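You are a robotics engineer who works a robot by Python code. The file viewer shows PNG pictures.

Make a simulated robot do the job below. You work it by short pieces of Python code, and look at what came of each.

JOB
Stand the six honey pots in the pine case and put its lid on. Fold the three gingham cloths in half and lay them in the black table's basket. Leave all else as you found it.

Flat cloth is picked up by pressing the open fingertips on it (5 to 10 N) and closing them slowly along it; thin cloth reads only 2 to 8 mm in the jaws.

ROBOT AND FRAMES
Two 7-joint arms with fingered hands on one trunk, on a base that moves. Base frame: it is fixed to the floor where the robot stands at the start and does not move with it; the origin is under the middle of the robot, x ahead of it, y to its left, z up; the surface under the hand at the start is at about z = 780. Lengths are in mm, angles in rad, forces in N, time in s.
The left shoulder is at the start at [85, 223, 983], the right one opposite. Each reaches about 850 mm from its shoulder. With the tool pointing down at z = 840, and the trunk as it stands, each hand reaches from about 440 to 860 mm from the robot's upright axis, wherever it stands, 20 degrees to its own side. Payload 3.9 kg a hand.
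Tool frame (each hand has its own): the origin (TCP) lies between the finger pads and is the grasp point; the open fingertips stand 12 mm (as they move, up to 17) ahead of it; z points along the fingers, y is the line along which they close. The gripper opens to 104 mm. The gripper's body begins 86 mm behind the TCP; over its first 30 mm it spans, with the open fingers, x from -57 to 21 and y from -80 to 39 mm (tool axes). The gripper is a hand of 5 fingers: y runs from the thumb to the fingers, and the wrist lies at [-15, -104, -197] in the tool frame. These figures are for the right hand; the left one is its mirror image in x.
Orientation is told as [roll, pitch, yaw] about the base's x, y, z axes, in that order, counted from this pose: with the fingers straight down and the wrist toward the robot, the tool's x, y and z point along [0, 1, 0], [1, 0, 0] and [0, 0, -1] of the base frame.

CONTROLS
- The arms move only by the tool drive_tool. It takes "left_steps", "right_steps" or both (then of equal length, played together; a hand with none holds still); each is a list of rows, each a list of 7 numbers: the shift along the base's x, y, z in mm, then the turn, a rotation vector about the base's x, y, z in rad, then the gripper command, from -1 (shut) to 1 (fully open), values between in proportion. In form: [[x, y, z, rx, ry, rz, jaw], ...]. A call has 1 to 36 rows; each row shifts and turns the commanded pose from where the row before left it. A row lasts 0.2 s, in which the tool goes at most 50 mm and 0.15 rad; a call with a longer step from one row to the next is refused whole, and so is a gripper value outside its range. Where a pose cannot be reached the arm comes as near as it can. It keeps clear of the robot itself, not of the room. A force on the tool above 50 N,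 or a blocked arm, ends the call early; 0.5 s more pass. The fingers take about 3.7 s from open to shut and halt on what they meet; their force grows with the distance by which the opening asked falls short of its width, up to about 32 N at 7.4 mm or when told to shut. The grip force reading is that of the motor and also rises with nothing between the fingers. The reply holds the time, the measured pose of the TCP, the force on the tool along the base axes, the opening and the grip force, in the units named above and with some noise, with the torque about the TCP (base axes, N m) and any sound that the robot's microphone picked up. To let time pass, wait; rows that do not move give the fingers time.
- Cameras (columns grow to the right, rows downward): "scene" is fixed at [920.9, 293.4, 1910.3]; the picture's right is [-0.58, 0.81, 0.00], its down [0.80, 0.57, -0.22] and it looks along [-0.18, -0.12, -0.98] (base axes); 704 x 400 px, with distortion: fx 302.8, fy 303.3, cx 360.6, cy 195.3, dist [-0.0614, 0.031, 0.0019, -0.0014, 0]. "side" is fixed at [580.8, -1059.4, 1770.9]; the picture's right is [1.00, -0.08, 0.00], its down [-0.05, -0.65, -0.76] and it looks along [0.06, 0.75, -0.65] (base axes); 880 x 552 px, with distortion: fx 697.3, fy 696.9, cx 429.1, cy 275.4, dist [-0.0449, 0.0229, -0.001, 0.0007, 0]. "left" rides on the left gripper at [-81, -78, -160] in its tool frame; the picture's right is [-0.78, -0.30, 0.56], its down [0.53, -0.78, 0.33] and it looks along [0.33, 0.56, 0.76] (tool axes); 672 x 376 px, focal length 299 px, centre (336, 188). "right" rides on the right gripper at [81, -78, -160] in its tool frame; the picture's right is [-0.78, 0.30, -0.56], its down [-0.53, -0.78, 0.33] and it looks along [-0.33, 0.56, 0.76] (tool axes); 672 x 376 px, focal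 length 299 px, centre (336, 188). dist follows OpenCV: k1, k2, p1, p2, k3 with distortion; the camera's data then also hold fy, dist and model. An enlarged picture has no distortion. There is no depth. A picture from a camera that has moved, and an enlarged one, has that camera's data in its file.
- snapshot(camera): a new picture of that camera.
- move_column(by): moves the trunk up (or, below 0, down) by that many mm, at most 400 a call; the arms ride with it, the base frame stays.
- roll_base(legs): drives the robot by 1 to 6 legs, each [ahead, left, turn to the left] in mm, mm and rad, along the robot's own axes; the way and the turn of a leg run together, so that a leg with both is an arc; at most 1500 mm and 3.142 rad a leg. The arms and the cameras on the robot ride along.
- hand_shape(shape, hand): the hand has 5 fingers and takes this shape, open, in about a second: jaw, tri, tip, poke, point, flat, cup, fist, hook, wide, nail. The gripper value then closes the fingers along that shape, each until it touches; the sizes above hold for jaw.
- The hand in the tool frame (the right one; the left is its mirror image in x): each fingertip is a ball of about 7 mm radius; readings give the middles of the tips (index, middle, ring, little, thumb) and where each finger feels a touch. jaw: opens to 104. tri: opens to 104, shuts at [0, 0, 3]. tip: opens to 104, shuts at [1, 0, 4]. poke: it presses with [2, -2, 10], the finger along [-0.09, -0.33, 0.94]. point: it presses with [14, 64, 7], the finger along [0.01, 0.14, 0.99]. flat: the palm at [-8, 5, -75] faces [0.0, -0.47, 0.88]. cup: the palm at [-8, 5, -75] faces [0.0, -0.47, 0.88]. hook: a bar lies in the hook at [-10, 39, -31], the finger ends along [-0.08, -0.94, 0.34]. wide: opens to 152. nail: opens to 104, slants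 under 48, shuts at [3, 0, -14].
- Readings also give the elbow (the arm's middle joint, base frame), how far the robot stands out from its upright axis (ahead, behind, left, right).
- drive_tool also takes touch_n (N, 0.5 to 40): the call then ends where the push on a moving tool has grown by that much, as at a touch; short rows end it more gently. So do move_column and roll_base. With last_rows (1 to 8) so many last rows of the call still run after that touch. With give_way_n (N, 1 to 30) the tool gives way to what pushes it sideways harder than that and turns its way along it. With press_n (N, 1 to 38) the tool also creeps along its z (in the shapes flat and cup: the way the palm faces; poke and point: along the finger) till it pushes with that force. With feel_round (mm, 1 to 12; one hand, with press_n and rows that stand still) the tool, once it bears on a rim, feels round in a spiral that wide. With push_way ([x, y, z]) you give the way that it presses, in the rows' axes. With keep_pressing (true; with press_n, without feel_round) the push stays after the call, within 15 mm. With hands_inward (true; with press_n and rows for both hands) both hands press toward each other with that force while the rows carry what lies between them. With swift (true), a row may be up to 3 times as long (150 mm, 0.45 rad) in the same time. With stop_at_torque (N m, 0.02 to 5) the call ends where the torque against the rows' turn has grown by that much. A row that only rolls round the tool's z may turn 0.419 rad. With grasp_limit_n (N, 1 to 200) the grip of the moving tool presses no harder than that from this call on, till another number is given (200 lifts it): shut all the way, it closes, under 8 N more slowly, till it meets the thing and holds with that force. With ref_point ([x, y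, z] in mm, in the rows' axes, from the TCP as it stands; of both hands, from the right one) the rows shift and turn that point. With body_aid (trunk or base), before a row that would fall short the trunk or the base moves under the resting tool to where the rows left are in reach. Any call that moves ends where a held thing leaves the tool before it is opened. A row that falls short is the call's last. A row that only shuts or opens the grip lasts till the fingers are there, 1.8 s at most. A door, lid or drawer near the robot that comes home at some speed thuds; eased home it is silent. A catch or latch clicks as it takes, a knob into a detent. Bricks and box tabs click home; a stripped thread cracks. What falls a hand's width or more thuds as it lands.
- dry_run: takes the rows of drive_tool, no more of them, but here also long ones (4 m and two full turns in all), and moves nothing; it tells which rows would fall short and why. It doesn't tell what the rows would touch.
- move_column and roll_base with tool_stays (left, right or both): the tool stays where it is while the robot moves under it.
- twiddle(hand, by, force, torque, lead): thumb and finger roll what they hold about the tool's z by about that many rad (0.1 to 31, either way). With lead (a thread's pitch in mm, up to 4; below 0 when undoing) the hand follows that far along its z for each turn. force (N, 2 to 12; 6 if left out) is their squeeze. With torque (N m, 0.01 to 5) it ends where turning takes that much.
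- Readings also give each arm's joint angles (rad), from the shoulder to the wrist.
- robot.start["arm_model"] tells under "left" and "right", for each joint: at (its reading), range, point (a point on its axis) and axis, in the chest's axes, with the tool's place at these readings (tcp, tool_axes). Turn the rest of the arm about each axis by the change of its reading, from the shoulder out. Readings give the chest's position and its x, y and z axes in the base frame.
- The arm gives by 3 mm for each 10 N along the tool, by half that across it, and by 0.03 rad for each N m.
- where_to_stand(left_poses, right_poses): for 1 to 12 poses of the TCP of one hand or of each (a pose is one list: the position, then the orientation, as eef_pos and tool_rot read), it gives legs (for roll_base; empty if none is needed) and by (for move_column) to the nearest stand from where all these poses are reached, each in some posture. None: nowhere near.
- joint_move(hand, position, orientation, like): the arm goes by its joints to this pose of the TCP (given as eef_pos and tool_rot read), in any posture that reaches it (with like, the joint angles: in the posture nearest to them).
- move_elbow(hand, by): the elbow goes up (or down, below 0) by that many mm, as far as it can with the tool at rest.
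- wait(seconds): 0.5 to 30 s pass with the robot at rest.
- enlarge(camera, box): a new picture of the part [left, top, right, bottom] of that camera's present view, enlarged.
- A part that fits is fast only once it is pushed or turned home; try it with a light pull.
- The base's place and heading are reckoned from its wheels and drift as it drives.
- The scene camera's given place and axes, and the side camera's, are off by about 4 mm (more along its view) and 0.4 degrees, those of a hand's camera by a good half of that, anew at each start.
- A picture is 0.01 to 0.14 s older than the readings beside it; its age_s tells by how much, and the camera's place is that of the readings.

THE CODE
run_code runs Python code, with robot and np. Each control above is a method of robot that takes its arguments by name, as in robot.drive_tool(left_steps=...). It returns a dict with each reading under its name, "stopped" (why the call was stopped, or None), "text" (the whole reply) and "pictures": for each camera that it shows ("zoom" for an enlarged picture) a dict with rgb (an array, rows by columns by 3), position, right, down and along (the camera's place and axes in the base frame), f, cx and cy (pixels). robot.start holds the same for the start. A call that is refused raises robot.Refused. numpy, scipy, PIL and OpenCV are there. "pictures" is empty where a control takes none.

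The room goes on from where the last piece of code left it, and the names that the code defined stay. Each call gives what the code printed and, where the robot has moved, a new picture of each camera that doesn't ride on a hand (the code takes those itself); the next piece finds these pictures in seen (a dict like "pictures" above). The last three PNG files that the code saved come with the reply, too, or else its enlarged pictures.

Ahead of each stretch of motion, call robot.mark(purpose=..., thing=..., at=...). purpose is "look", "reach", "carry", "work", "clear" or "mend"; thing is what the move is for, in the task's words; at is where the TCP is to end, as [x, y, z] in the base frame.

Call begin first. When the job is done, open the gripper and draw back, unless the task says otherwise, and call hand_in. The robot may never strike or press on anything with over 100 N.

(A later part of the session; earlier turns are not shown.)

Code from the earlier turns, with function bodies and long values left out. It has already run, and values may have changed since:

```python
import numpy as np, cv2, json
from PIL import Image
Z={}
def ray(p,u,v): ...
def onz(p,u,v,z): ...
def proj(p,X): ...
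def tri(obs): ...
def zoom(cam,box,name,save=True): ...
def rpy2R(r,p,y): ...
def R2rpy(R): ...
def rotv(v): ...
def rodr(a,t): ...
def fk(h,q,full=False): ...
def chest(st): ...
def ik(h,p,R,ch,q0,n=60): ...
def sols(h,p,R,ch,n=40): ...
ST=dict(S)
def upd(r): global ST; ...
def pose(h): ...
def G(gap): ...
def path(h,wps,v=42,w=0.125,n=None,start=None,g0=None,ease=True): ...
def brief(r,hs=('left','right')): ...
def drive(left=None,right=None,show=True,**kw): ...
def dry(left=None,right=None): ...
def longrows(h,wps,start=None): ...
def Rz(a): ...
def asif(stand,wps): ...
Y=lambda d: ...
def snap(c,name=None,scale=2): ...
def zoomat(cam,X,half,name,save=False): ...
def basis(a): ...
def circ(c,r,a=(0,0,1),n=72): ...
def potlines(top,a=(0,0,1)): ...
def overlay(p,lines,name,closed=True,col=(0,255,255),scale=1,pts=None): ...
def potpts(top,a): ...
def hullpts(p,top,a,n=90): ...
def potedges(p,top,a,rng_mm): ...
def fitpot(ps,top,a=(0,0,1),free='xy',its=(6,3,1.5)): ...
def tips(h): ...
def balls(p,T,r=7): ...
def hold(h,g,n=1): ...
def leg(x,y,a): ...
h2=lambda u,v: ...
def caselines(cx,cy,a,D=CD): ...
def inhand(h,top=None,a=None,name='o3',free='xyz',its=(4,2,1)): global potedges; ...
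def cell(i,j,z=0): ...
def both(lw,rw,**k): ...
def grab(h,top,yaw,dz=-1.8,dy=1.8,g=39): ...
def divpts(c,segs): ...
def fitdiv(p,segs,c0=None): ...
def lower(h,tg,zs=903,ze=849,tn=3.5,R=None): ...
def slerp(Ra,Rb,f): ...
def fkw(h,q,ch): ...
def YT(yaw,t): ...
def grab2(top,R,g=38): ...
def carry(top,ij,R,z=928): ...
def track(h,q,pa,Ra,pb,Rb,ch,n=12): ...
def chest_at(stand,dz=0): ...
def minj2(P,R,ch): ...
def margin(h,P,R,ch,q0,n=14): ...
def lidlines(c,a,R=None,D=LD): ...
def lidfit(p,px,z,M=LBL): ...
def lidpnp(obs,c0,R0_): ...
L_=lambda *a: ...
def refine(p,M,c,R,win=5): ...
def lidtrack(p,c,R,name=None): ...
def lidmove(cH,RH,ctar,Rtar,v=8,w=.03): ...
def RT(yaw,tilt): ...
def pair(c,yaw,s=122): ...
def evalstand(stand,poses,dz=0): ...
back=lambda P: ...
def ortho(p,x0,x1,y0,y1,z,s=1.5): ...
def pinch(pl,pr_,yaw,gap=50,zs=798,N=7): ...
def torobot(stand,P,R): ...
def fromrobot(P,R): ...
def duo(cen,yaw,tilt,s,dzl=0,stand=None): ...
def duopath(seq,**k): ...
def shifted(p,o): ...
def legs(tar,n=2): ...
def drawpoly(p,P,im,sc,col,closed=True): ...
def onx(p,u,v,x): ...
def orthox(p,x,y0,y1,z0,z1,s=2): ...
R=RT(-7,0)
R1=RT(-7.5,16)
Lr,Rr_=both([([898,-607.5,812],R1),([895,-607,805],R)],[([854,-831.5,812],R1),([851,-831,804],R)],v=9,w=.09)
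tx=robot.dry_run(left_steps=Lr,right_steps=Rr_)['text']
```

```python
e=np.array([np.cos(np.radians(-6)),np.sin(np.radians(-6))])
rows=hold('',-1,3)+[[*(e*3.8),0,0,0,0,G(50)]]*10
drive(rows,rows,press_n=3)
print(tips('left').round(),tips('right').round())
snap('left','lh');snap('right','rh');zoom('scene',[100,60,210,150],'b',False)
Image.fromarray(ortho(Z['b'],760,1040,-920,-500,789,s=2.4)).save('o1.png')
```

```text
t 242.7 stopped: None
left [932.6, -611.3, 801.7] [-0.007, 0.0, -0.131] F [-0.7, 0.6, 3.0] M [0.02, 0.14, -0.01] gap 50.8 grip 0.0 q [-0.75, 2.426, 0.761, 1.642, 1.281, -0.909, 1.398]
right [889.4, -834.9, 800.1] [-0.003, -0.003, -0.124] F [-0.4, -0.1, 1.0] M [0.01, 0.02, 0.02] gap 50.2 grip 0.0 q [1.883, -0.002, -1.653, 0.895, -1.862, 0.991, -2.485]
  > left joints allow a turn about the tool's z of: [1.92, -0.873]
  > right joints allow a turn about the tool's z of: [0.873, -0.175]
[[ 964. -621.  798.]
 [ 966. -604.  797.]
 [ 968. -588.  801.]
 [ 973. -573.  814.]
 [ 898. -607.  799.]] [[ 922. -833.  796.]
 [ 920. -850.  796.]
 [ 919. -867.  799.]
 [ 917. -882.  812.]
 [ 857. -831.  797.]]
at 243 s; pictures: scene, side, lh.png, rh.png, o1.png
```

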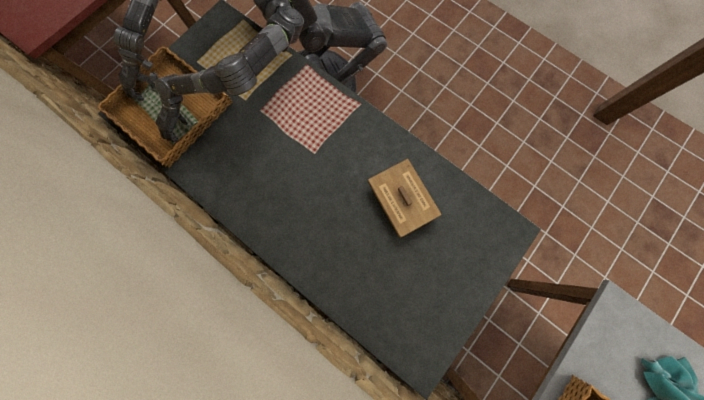

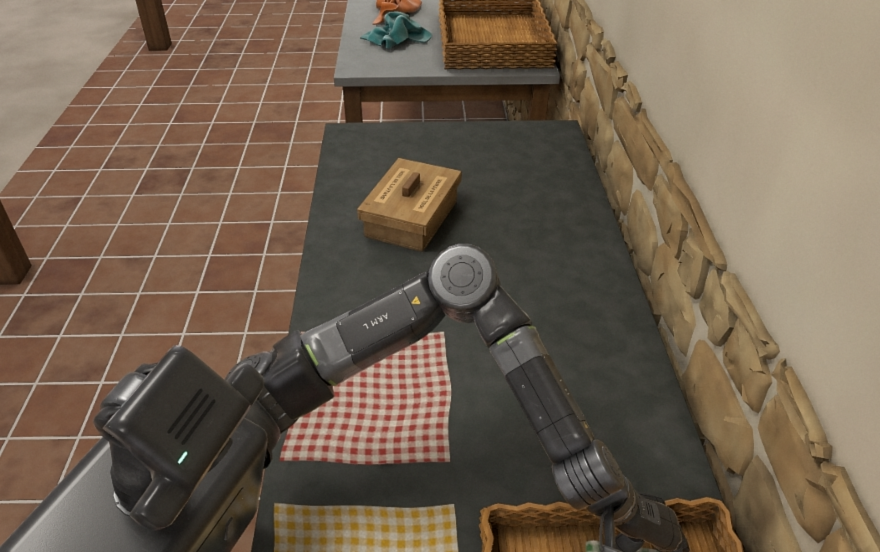

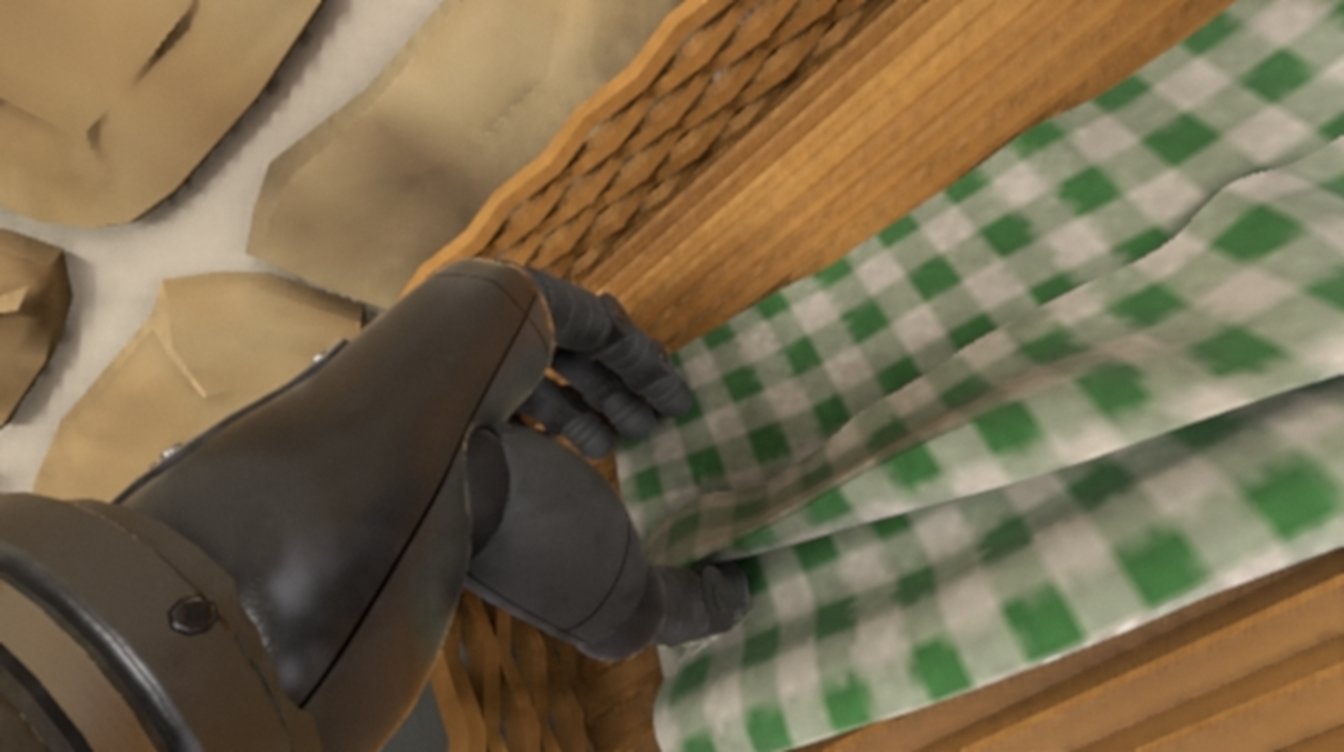

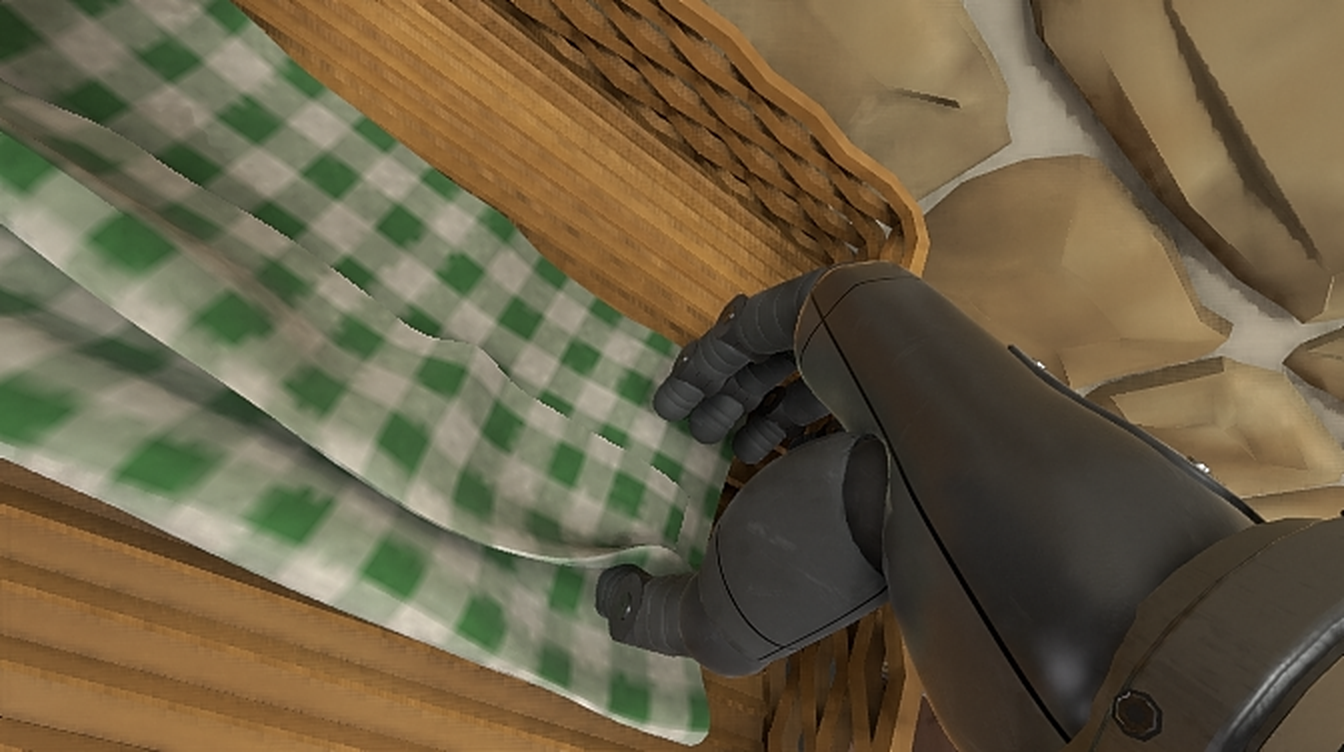

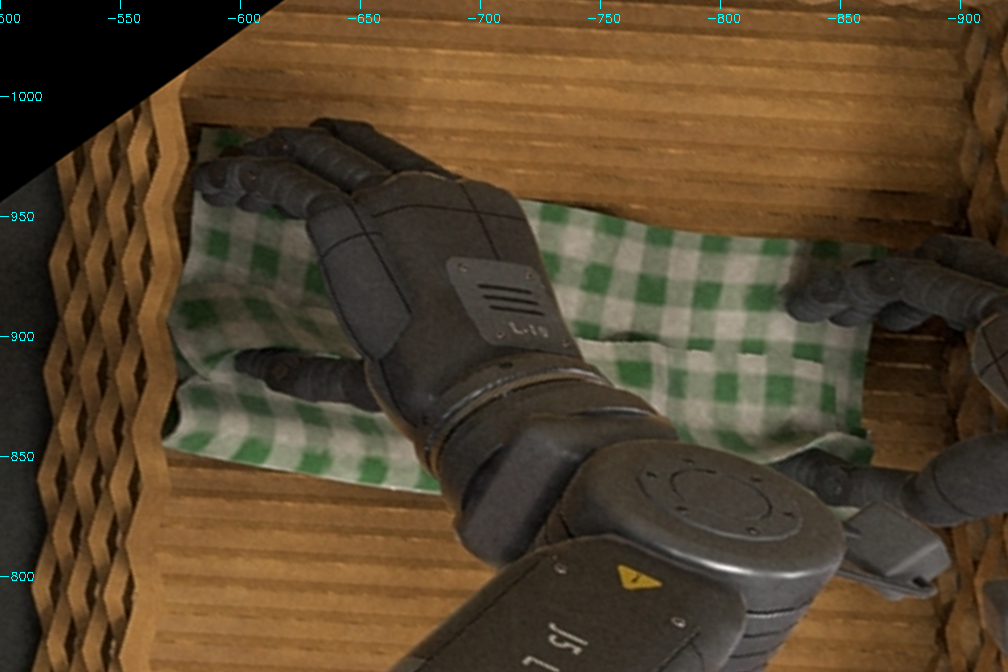

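```python
def at_tip(P,R,t): return np.array(P,float)-R@np.array(t)
tl_=np.array(ST['left_fingertips'][4]);tr_=np.array(ST['right_fingertips'][4])
PL=tips('left')[4];PR=tips('right')[4];print(PL,PR)
e3=np.r_[e,0]
R0=RT(-7,4);R1=RT(-7,14)
lw=[(at_tip(PL+e3*4+[0,0,3],R0,tl_),R0),(at_tip(PL+e3*40+[0,0,3],R1,tl_),R1)]
rw=[(at_tip(PR+e3*4+[0,0,3.5],R0,tr_),R0),(at_tip(PR+e3*36+[0,0,3.5],R1,tr_),R1)]
Lr,Rr_=both(lw,rw,v=6,w=.05)
tx=robot.dry_run(left_steps=Lr,right_steps=Rr_)['text'];print(len(Lr),tx[:400])
if 'every row' in tx:
    robot.mark(purpose='mend',thing='green gingham cloth',at=((lw[-1][0]+rw[-1][0])/2).round().tolist())
    drive(Lr,Rr_);print(tips('left').round(),tips('right').round())
    snap('left','lh');snap('right','rh');zoom('scene',[100,60,210,150],'b',False)
    Image.fromarray(ortho(Z['b'],760,1040,-920,-500,789,s=2.4)).save('o1.png')
```

```text
[ 898.25 -607.1   798.8 ] [ 856.82 -831.15  797.4 ]
11 every row is in reach
left fingertips at the last pose, as now bent (base frame): [[1001.0, -629.0, 818.0], [1003.0, -612.0, 818.0], [1004.0, -595.0, 822.0], [1006.0, -580.0, 835.0], [938.0, -615.0, 803.0]]
right fingertips at the last pose, as now bent (base frame): [[954.0, -840.0, 818.0], [952.0, -857.0, 818.0], [950.0, -874.0, 822.0], [947.0, -888.0, 834.0], [891.0, -838.0, 803.0]]
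t 245.6 stopped: None
left [969.5, -618.5, 814.3] [0.005, -0.244, -0.121] F [0.0, 0.2, 0.1] M [-0.03, 0.01, -0.02] gap 49.8 grip 0.0 q [-0.792, 2.426, 0.777, 1.67, 0.909, -0.929, 1.651]
right [922.1, -842.2, 813.8] [0.004, -0.239, -0.122] F [-0.7, -0.1, 0.7] M [0.0, -0.01, 0.01] gap 50.2 grip 0.2 q [1.874, 0.042, -1.691, 0.979, -2.096, 0.794, -2.288]
  > left joints allow a turn about the tool's z of: [0.698, -0.873]
  > right joints allow a turn about the tool's z of: [1.047, -0.349]
[[ 999. -632.  820.]
 [1003. -615.  820.]
 [1006. -599.  825.]
 [1008. -585.  838.]
 [ 940. -611.  801.]] [[ 954. -844.  820.]
 [ 950. -861.  819.]
 [ 946. -877.  822.]
 [ 939. -891.  834.]
 [ 893. -835.  801.]]
at 246 s; pictures: scene, side, lh.png, rh.png, o1.png
```

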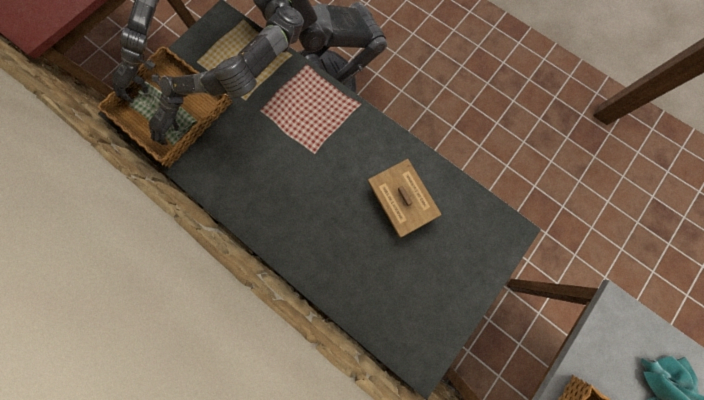

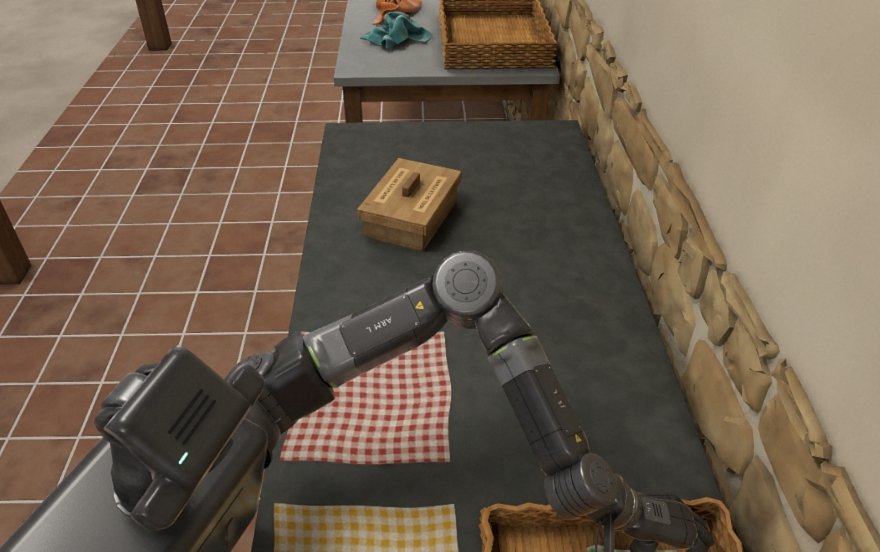

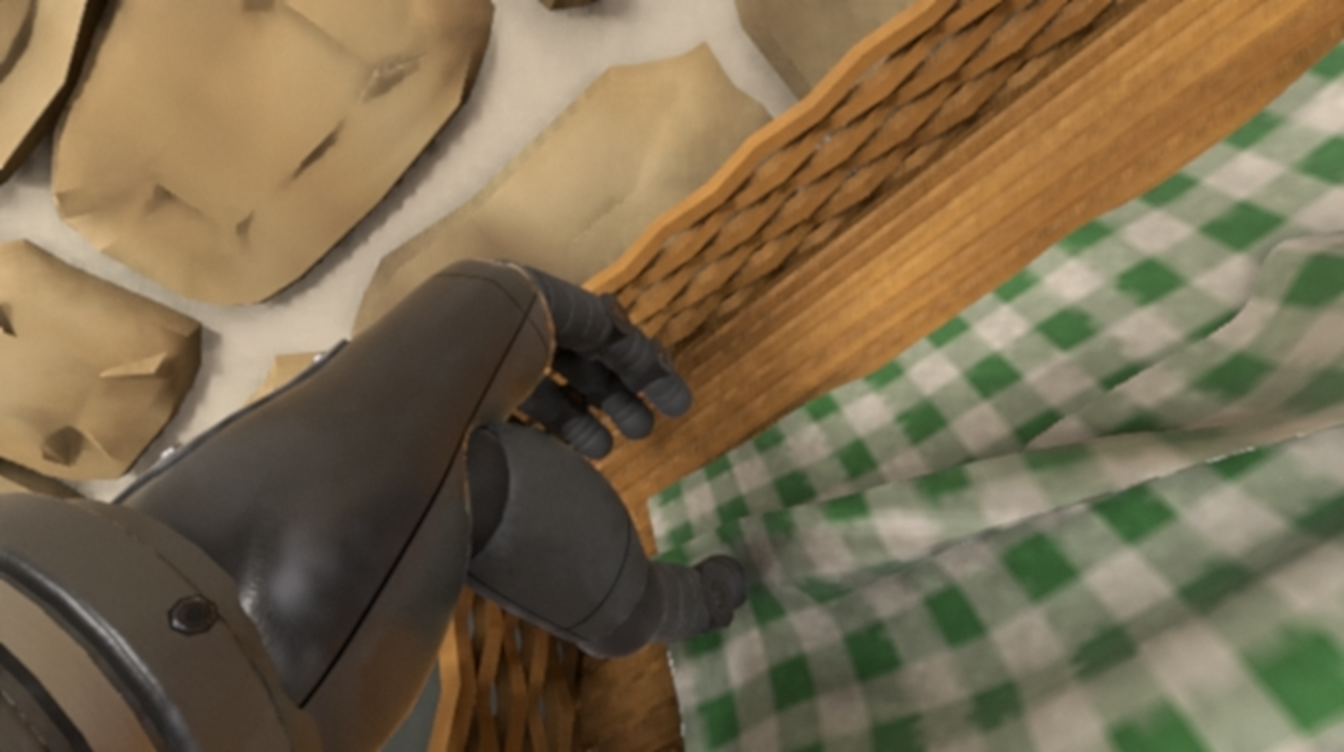

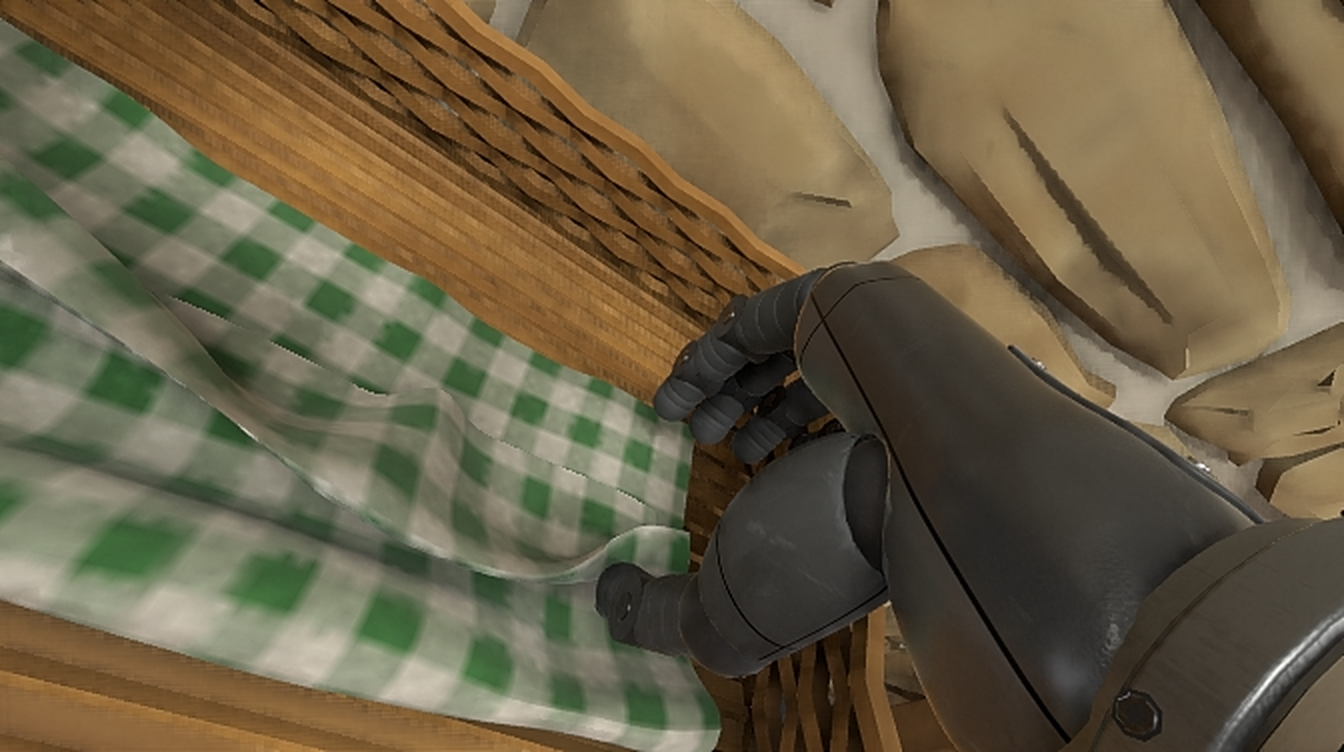

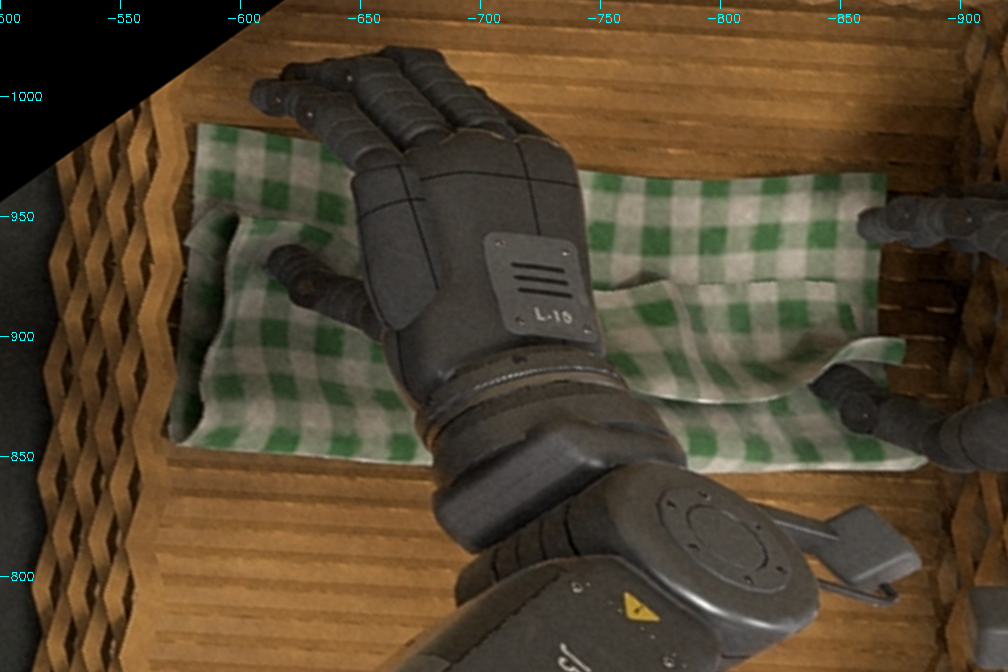

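```python
pl,Rl=pose('left');pr_,Rr=pose('right');R=RT(-2,0);g=G(35)
lw=[(pl+[-6,0,22],RT(-6,10),G(50)),([905,-609,842],RT(-3,3),g),([874,-606,836],R,g)]
rw=[(pr_+[-6,1,24],RT(-6,10),G(50)),([885,-837,842],RT(-3,3),g),([866,-834,836],R,g)]
Lr,Rr_=both(lw,rw,v=20,w=.08)
tx=robot.dry_run(left_steps=Lr,right_steps=Rr_)['text'];print(len(Lr),tx[:400])
if 'every row' in tx:
    robot.mark(purpose='mend',thing='green gingham cloth',at=[870,-720,802])
    drive(Lr,Rr_);print(tips('left').round(),tips('right').round())
    snap('left','lh');snap('right','rh');zoom('scene',[100,60,210,150],'b',False)
    Image.fromarray(ortho(Z['b'],760,1040,-920,-500,789,s=2.4)).save('o1.png')
```

```text
8 every row is in reach
left fingertips at the last pose, as now bent (base frame): [[906.0, -613.0, 832.0], [907.0, -596.0, 832.0], [907.0, -579.0, 836.0], [911.0, -565.0, 848.0], [842.0, -605.0, 833.0]]
right fingertips at the last pose, as now bent (base frame): [[898.0, -829.0, 832.0], [897.0, -846.0, 832.0], [898.0, -863.0, 836.0], [898.0, -878.0, 848.0], [833.0, -833.0, 833.0]]
t 247.9 stopped: None
left [874.8, -605.5, 835.9] [0.0, -0.004, -0.037] F [0.5, 0.1, 0.0] M [-0.01, 0.08, -0.01] gap 35.8 grip 0.0 q [-0.648, 2.377, 0.817, 1.871, 1.253, -1.126, 1.588]
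right [866.4, -834.3, 835.8] [-0.002, -0.007, -0.031] F [0.0, -0.3, 0.6] M [0.04, 0.03, 0.04] gap 34.5 grip 0.1 q [1.939, 0.096, -1.621, 1.059, -1.817, 1.025, -2.532]
  > left joints allow a turn about the tool's z of: [2.618, -1.047]
  > right joints allow a turn about the tool's z of: [1.222, -0.175]
[[ 899. -615.  834.]
 [ 900. -598.  834.]
 [ 905. -581.  838.]
 [ 908. -569.  850.]
 [ 850. -602.  831.]] [[ 892. -832.  834.]
 [ 890. -849.  834.]
 [ 886. -866.  838.]
 [ 885. -881.  850.]
 [ 842. -831.  831.]]
at 248 s; pictures: scene, side, lh.png, rh.png, o1.png
```

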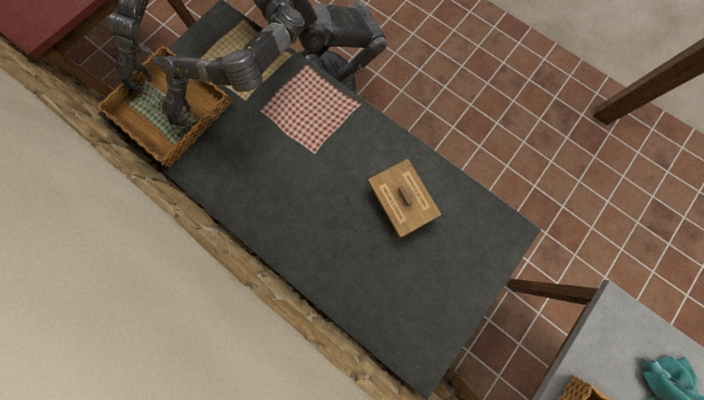

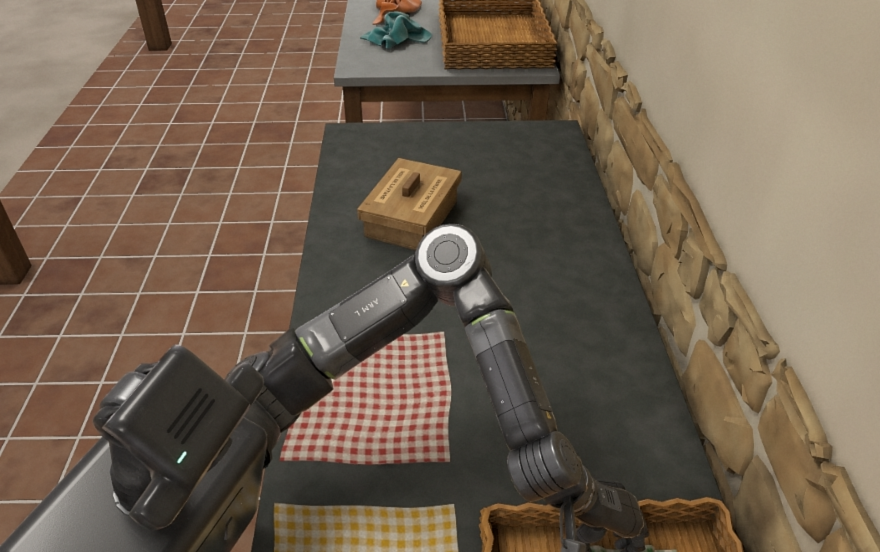

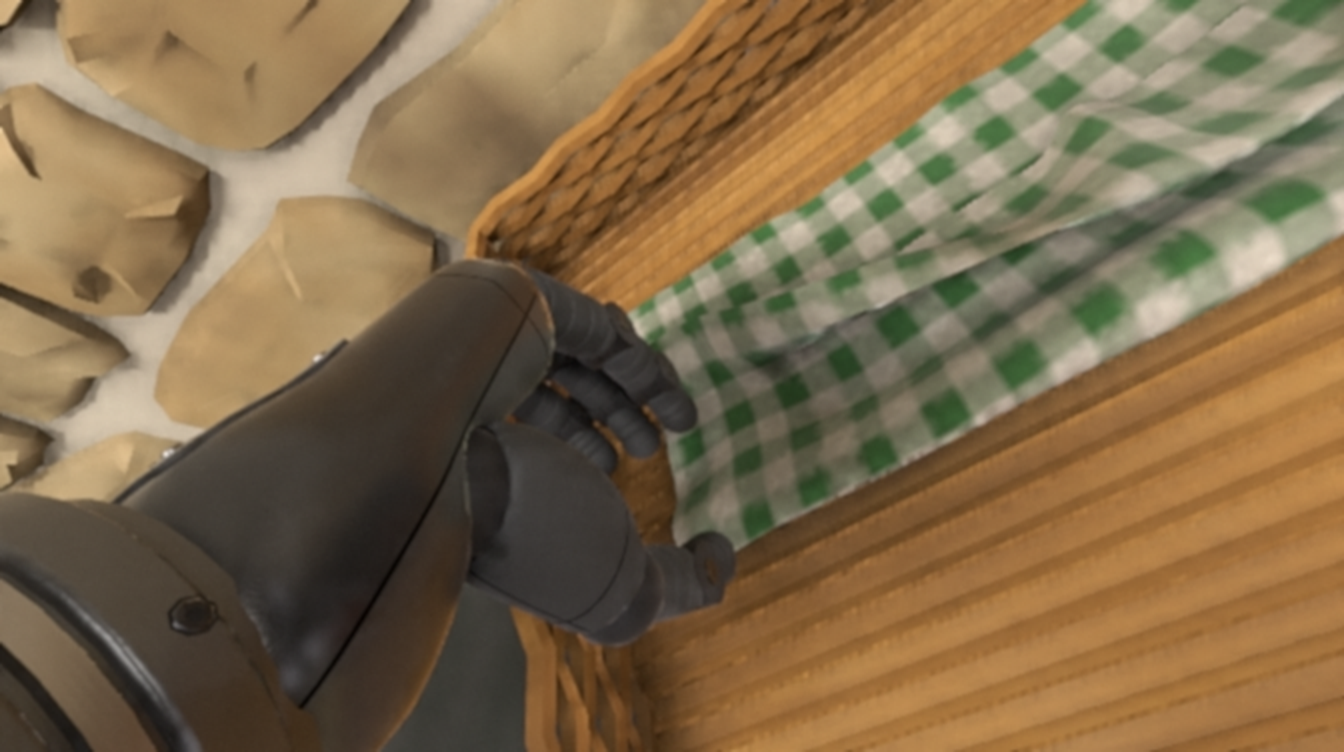

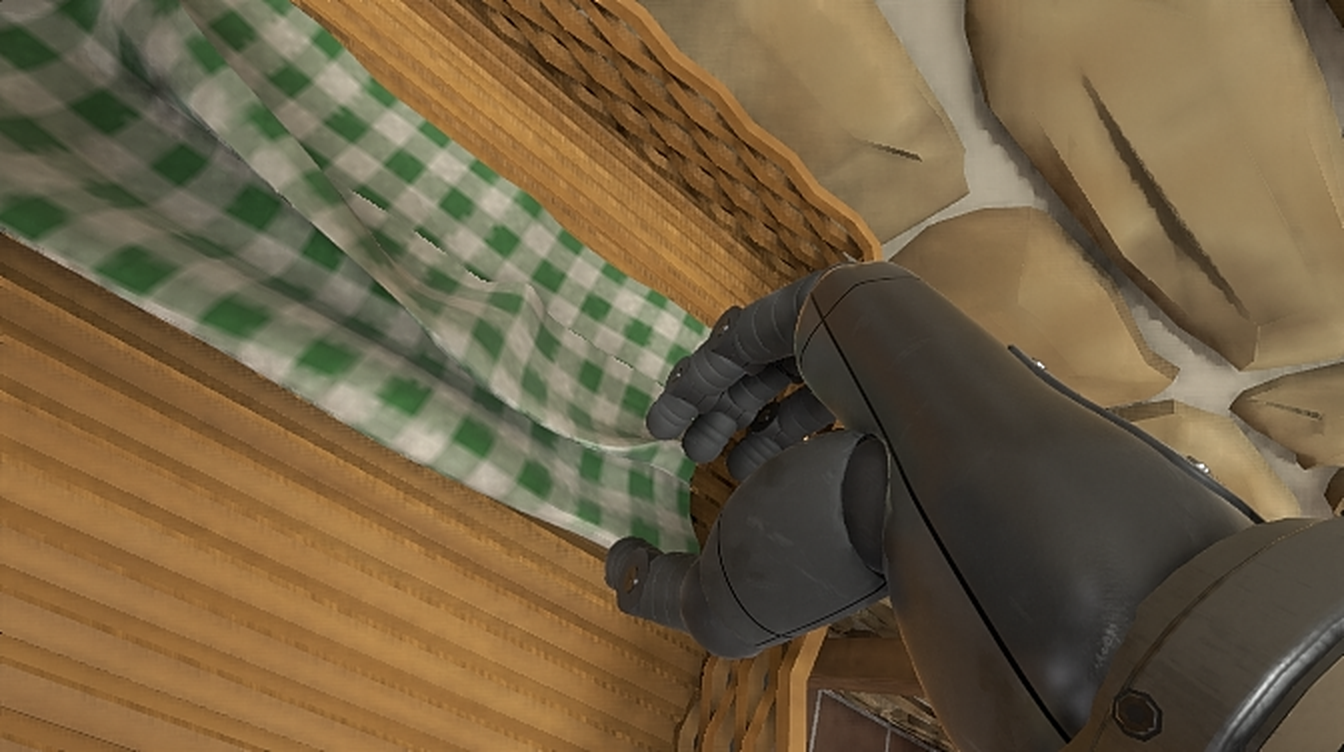

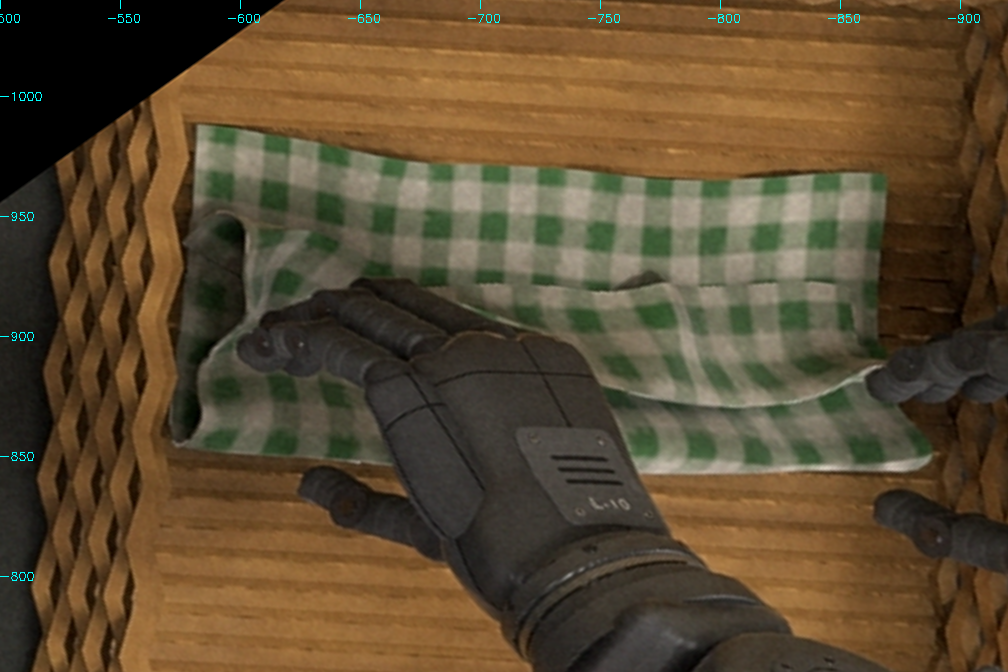

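```python
gl,gr=G(32),G(27)
Lr,Rr_=both([([869.5,-606,824],R,gl),([869,-606,804],R,gl)],[([859.5,-834,824],R,gr),([859,-834,803],R,gr)],v=10)
r=drive(Lr,Rr_)
if not r['stopped']:
    r=drive(hold('',gl,4)+hold('',-1,3),hold('',gr,4)+hold('',-1,3),press_n=5)
    print(ST['left_fingertips'],ST['right_fingertips'])
snap('left','lh');snap('right','rh');zoom('scene',[100,60,210,150],'b',False)
Image.fromarray(ortho(Z['b'],760,1040,-920,-500,789,s=2.4)).save('o1.png')
```

```text
t 249.5 stopped: None
left [868.9, -606.4, 804.0] [0.0, -0.002, -0.028] F [0.2, 0.2, 0.1] M [-0.02, 0.05, -0.01] gap 33.0 grip 0.0 q [-0.702, 2.388, 0.791, 1.895, 1.178, -1.101, 1.679]
right [858.2, -834.0, 803.7] [0.0, 0.002, -0.037] F [-0.1, -0.3, 0.9] M [0.02, 0.03, 0.02] gap 25.5 grip 0.0 q [1.897, 0.119, -1.653, 1.114, -1.862, 0.993, -2.477]
  > left joints allow a turn about the tool's z of: [2.618, -1.047]
  > right joints allow a turn about the tool's z of: [1.222, -0.175]
t 253.2 stopped: None
left [868.4, -606.5, 801.6] [-0.004, -0.002, -0.03] F [-0.1, -0.4, 6.8] M [0.04, 0.04, -0.02] gap 0.0 grip 32.8 q [-0.71, 2.391, 0.789, 1.892, 1.175, -1.094, 1.681]
right [858.3, -832.5, 799.8] [0.0, 0.0, -0.037] F [-0.3, 2.5, 3.7] M [-0.01, 0.03, -0.01] gap 0.0 grip 31.5 q [1.888, 0.115, -1.656, 1.107, -1.868, 0.984, -2.475]
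  > left_mean force: [0.87, -0.55, 4.36]
  > right_mean force: [0.05, 0.27, 3.75]
  > left joints allow a turn about the tool's z of: [2.618, -1.047]
  > right joints allow a turn about the tool's z of: [1.222, -0.175]
[[-6.2, 7.3, 3.1], [10.9, 5.3, 5.4], [28.4, 0.6, 1.0], [42.0, 2.3, -11.9], [0.0, -6.7, 0.9]] [[5.7, 4.1, 5.3], [-13.2, 5.0, 4.0], [-27.6, 0.4, 1.3], [-42.4, 2.2, -12.2], [-3.0, -7.1, 4.4]]
at 253 s; pictures: scene, side, lh.png, rh.png, o1.png
```

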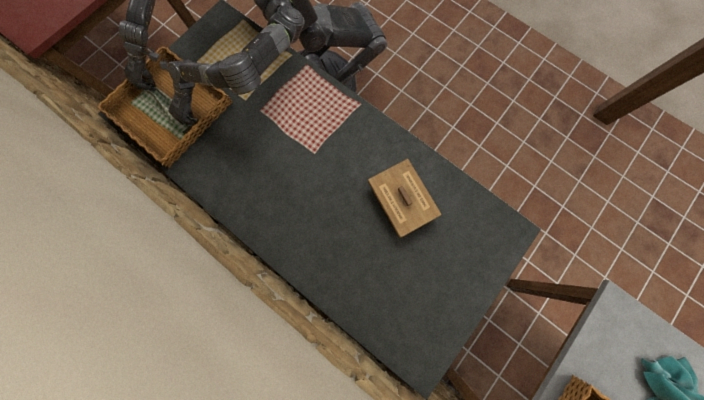

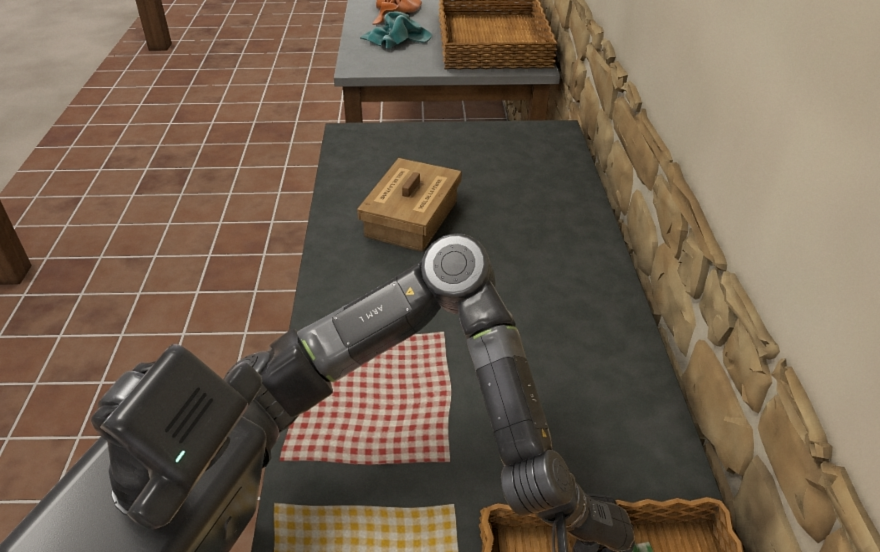

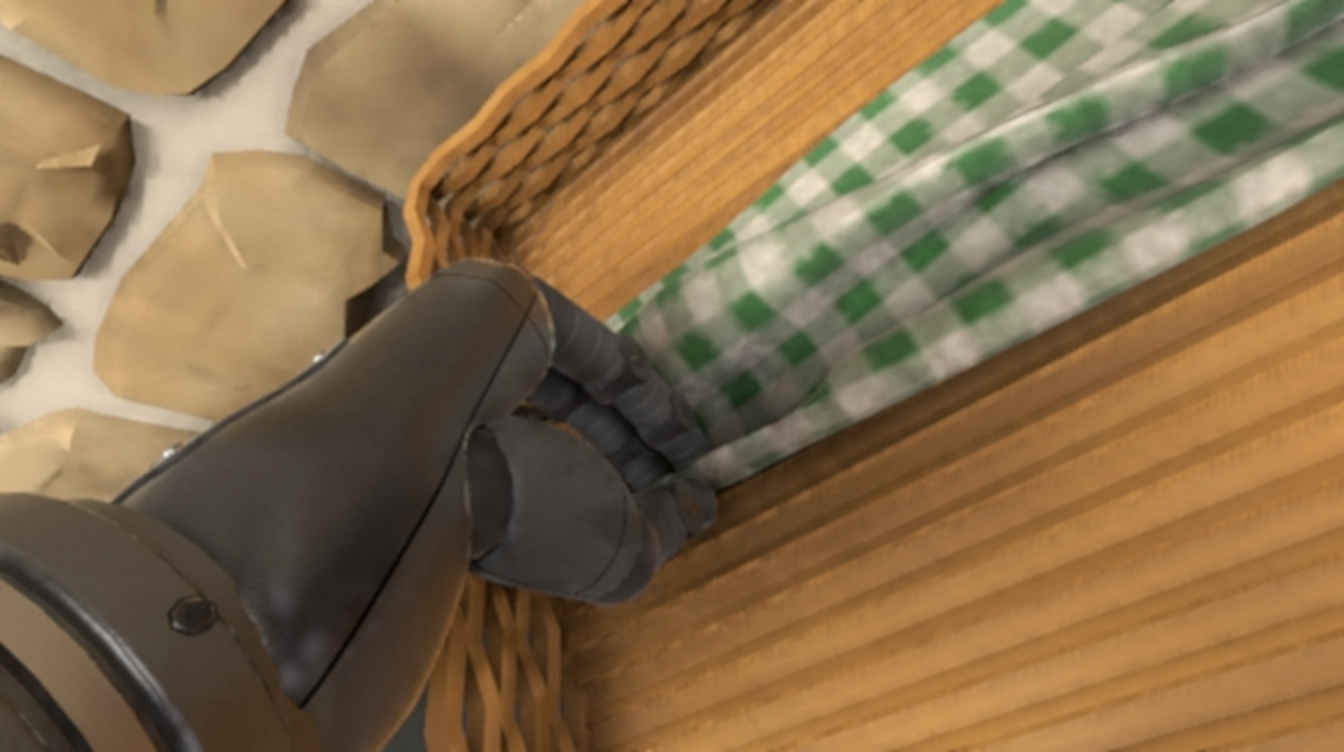

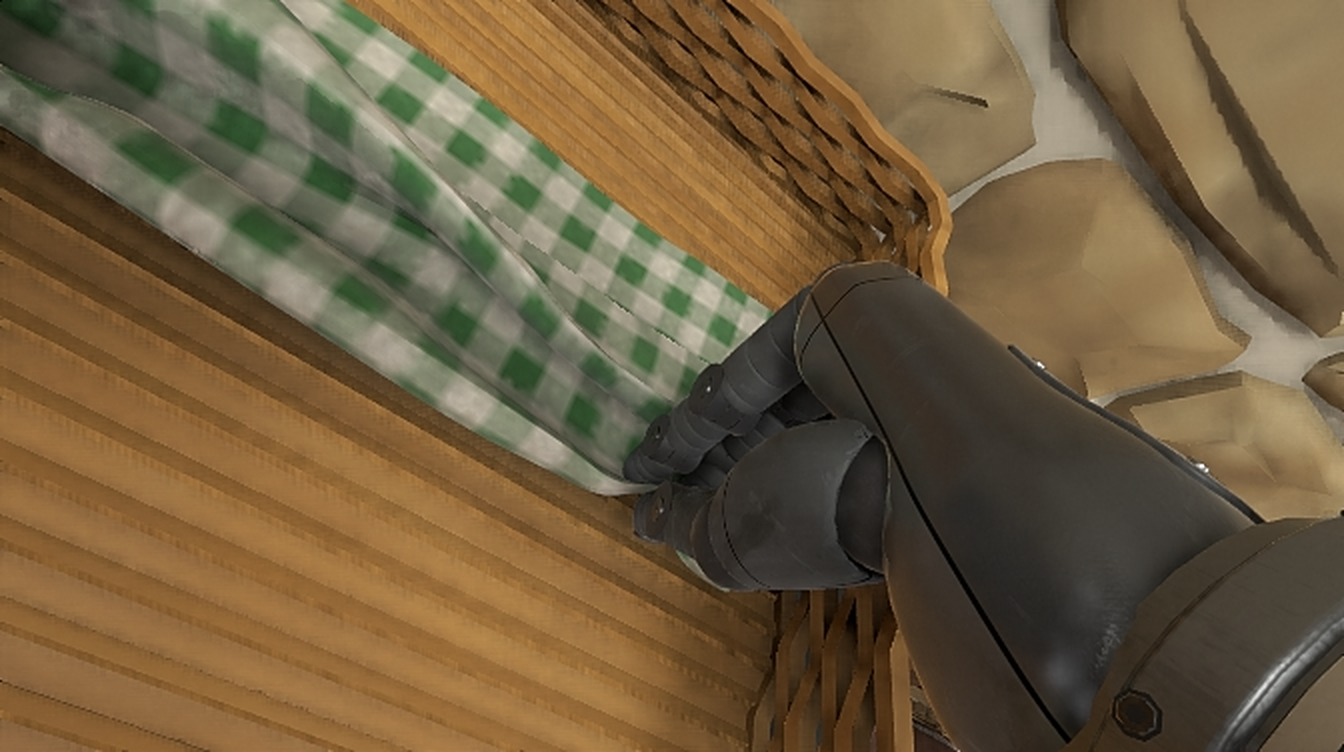

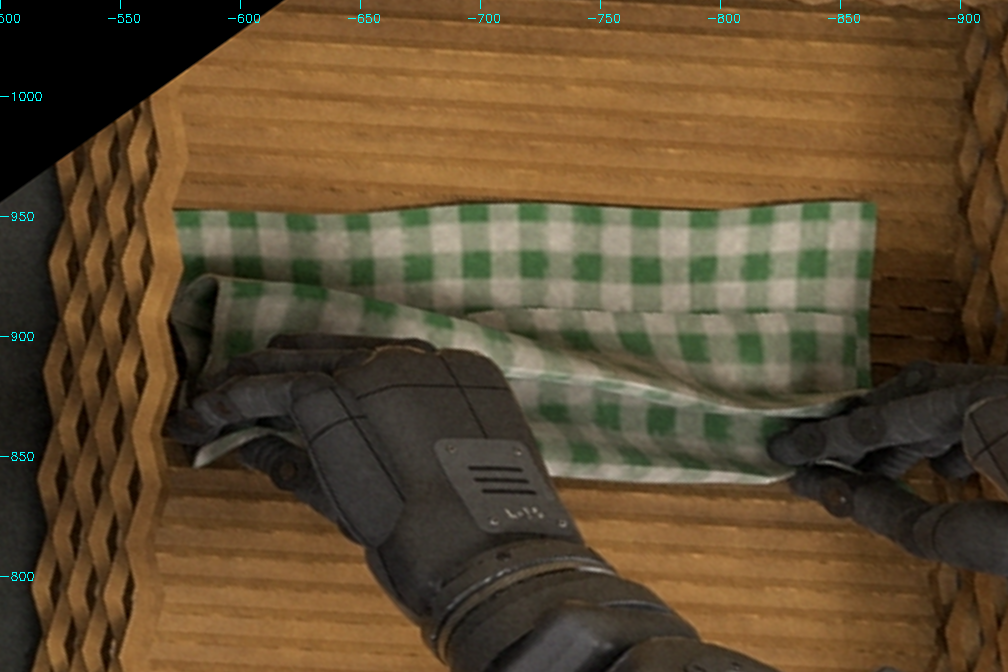

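```python
s=114
for cen,tl in(([1000,-723,945],36),([1000,-723,920],36),([1010,-723,920],40)):
    for h,i in(('left',0),('right',1)):
        P,R=duo(cen,-2.7,tl,s)[i];print(h,cen,tl,margin(h,P,R,chest(ST),ST[h+'_joint angles']))
seq=[duo([866,-720,830],-2.5,3,s),duo([900,-721,900],-2.7,16,s),duo([975,-723,950],-2.7,32,s)]
Lr,Rr_=duopath(seq,v=18,w=.08);tx=robot.dry_run(left_steps=Lr,right_steps=Rr_)['text'];print(len(Lr),tx[:40])
if 'every row' in tx:
    robot.mark(purpose='carry',thing='green gingham cloth',at=[880,-720,808])
    drive(Lr,Rr_);print(ST['left_fingertips'],ST['right_fingertips'])
    snap('left','lh');snap('right','rh');zoom('scene',[70,45,215,165],'b')
```

```text
left [1000, -723, 945] 36 (0.3, array([-0.82,  2.27,  1.05,  1.76,  0.44, -1.11,  1.59]))
right [1000, -723, 945] 36 (0.35, array([ 1.98, -0.06, -1.73,  0.82, -2.51,  0.55, -1.85]))
left [1000, -723, 920] 36 (0.28, array([-0.87,  2.27,  1.04,  1.77,  0.38, -1.11,  1.65]))
right [1000, -723, 920] 36 (0.33, array([ 2.02, -0.08, -1.94,  0.83, -2.53,  0.49, -1.61]))
left [1010, -723, 920] 40 (0.26, array([-0.83,  2.31,  0.92,  1.75,  0.29, -1.09,  1.77]))
right [1010, -723, 920] 40 (0.2, array([ 2.12, -0.17, -2.3 ,  0.79, -2.66,  0.39, -1.11]))
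14 every row is in reach
left fingertips at
t 256.6 stopped: None
left [980.2, -610.0, 946.0] [0.0, -0.553, -0.051] F [-0.6, -2.4, -0.5] M [-0.08, -0.05, -0.07] gap 0.0 grip 32.3 q [-0.599, 2.391, 0.812, 1.791, 0.726, -1.133, 1.747]
right [970.4, -837.1, 948.9] [-0.002, -0.557, -0.044] F [-0.1, 2.6, 0.4] M [0.05, 0.03, 0.05] gap 0.0 grip 32.1 q [1.981, 0.026, -1.597, 0.92, -2.227, 0.625, -2.288]
  > left joints allow a turn about the tool's z of: [0.873, -0.873]
  > right joints allow a turn about the tool's z of: [0.873, -0.175]
[[-6.0, 8.2, 3.8], [11.3, 4.9, 5.6], [27.0, -0.3, 0.2], [42.2, 0.8, -11.6], [-1.6, -6.3, 1.3]] [[5.7, 4.1, 5.3], [-13.2, 5.0, 4.0], [-27.6, 0.4, 1.3], [-42.4, 2.2, -12.2], [-3.4, -6.0, 2.9]]
at 258 s; pictures: scene, side, lh.png, rh.png, b.png
```

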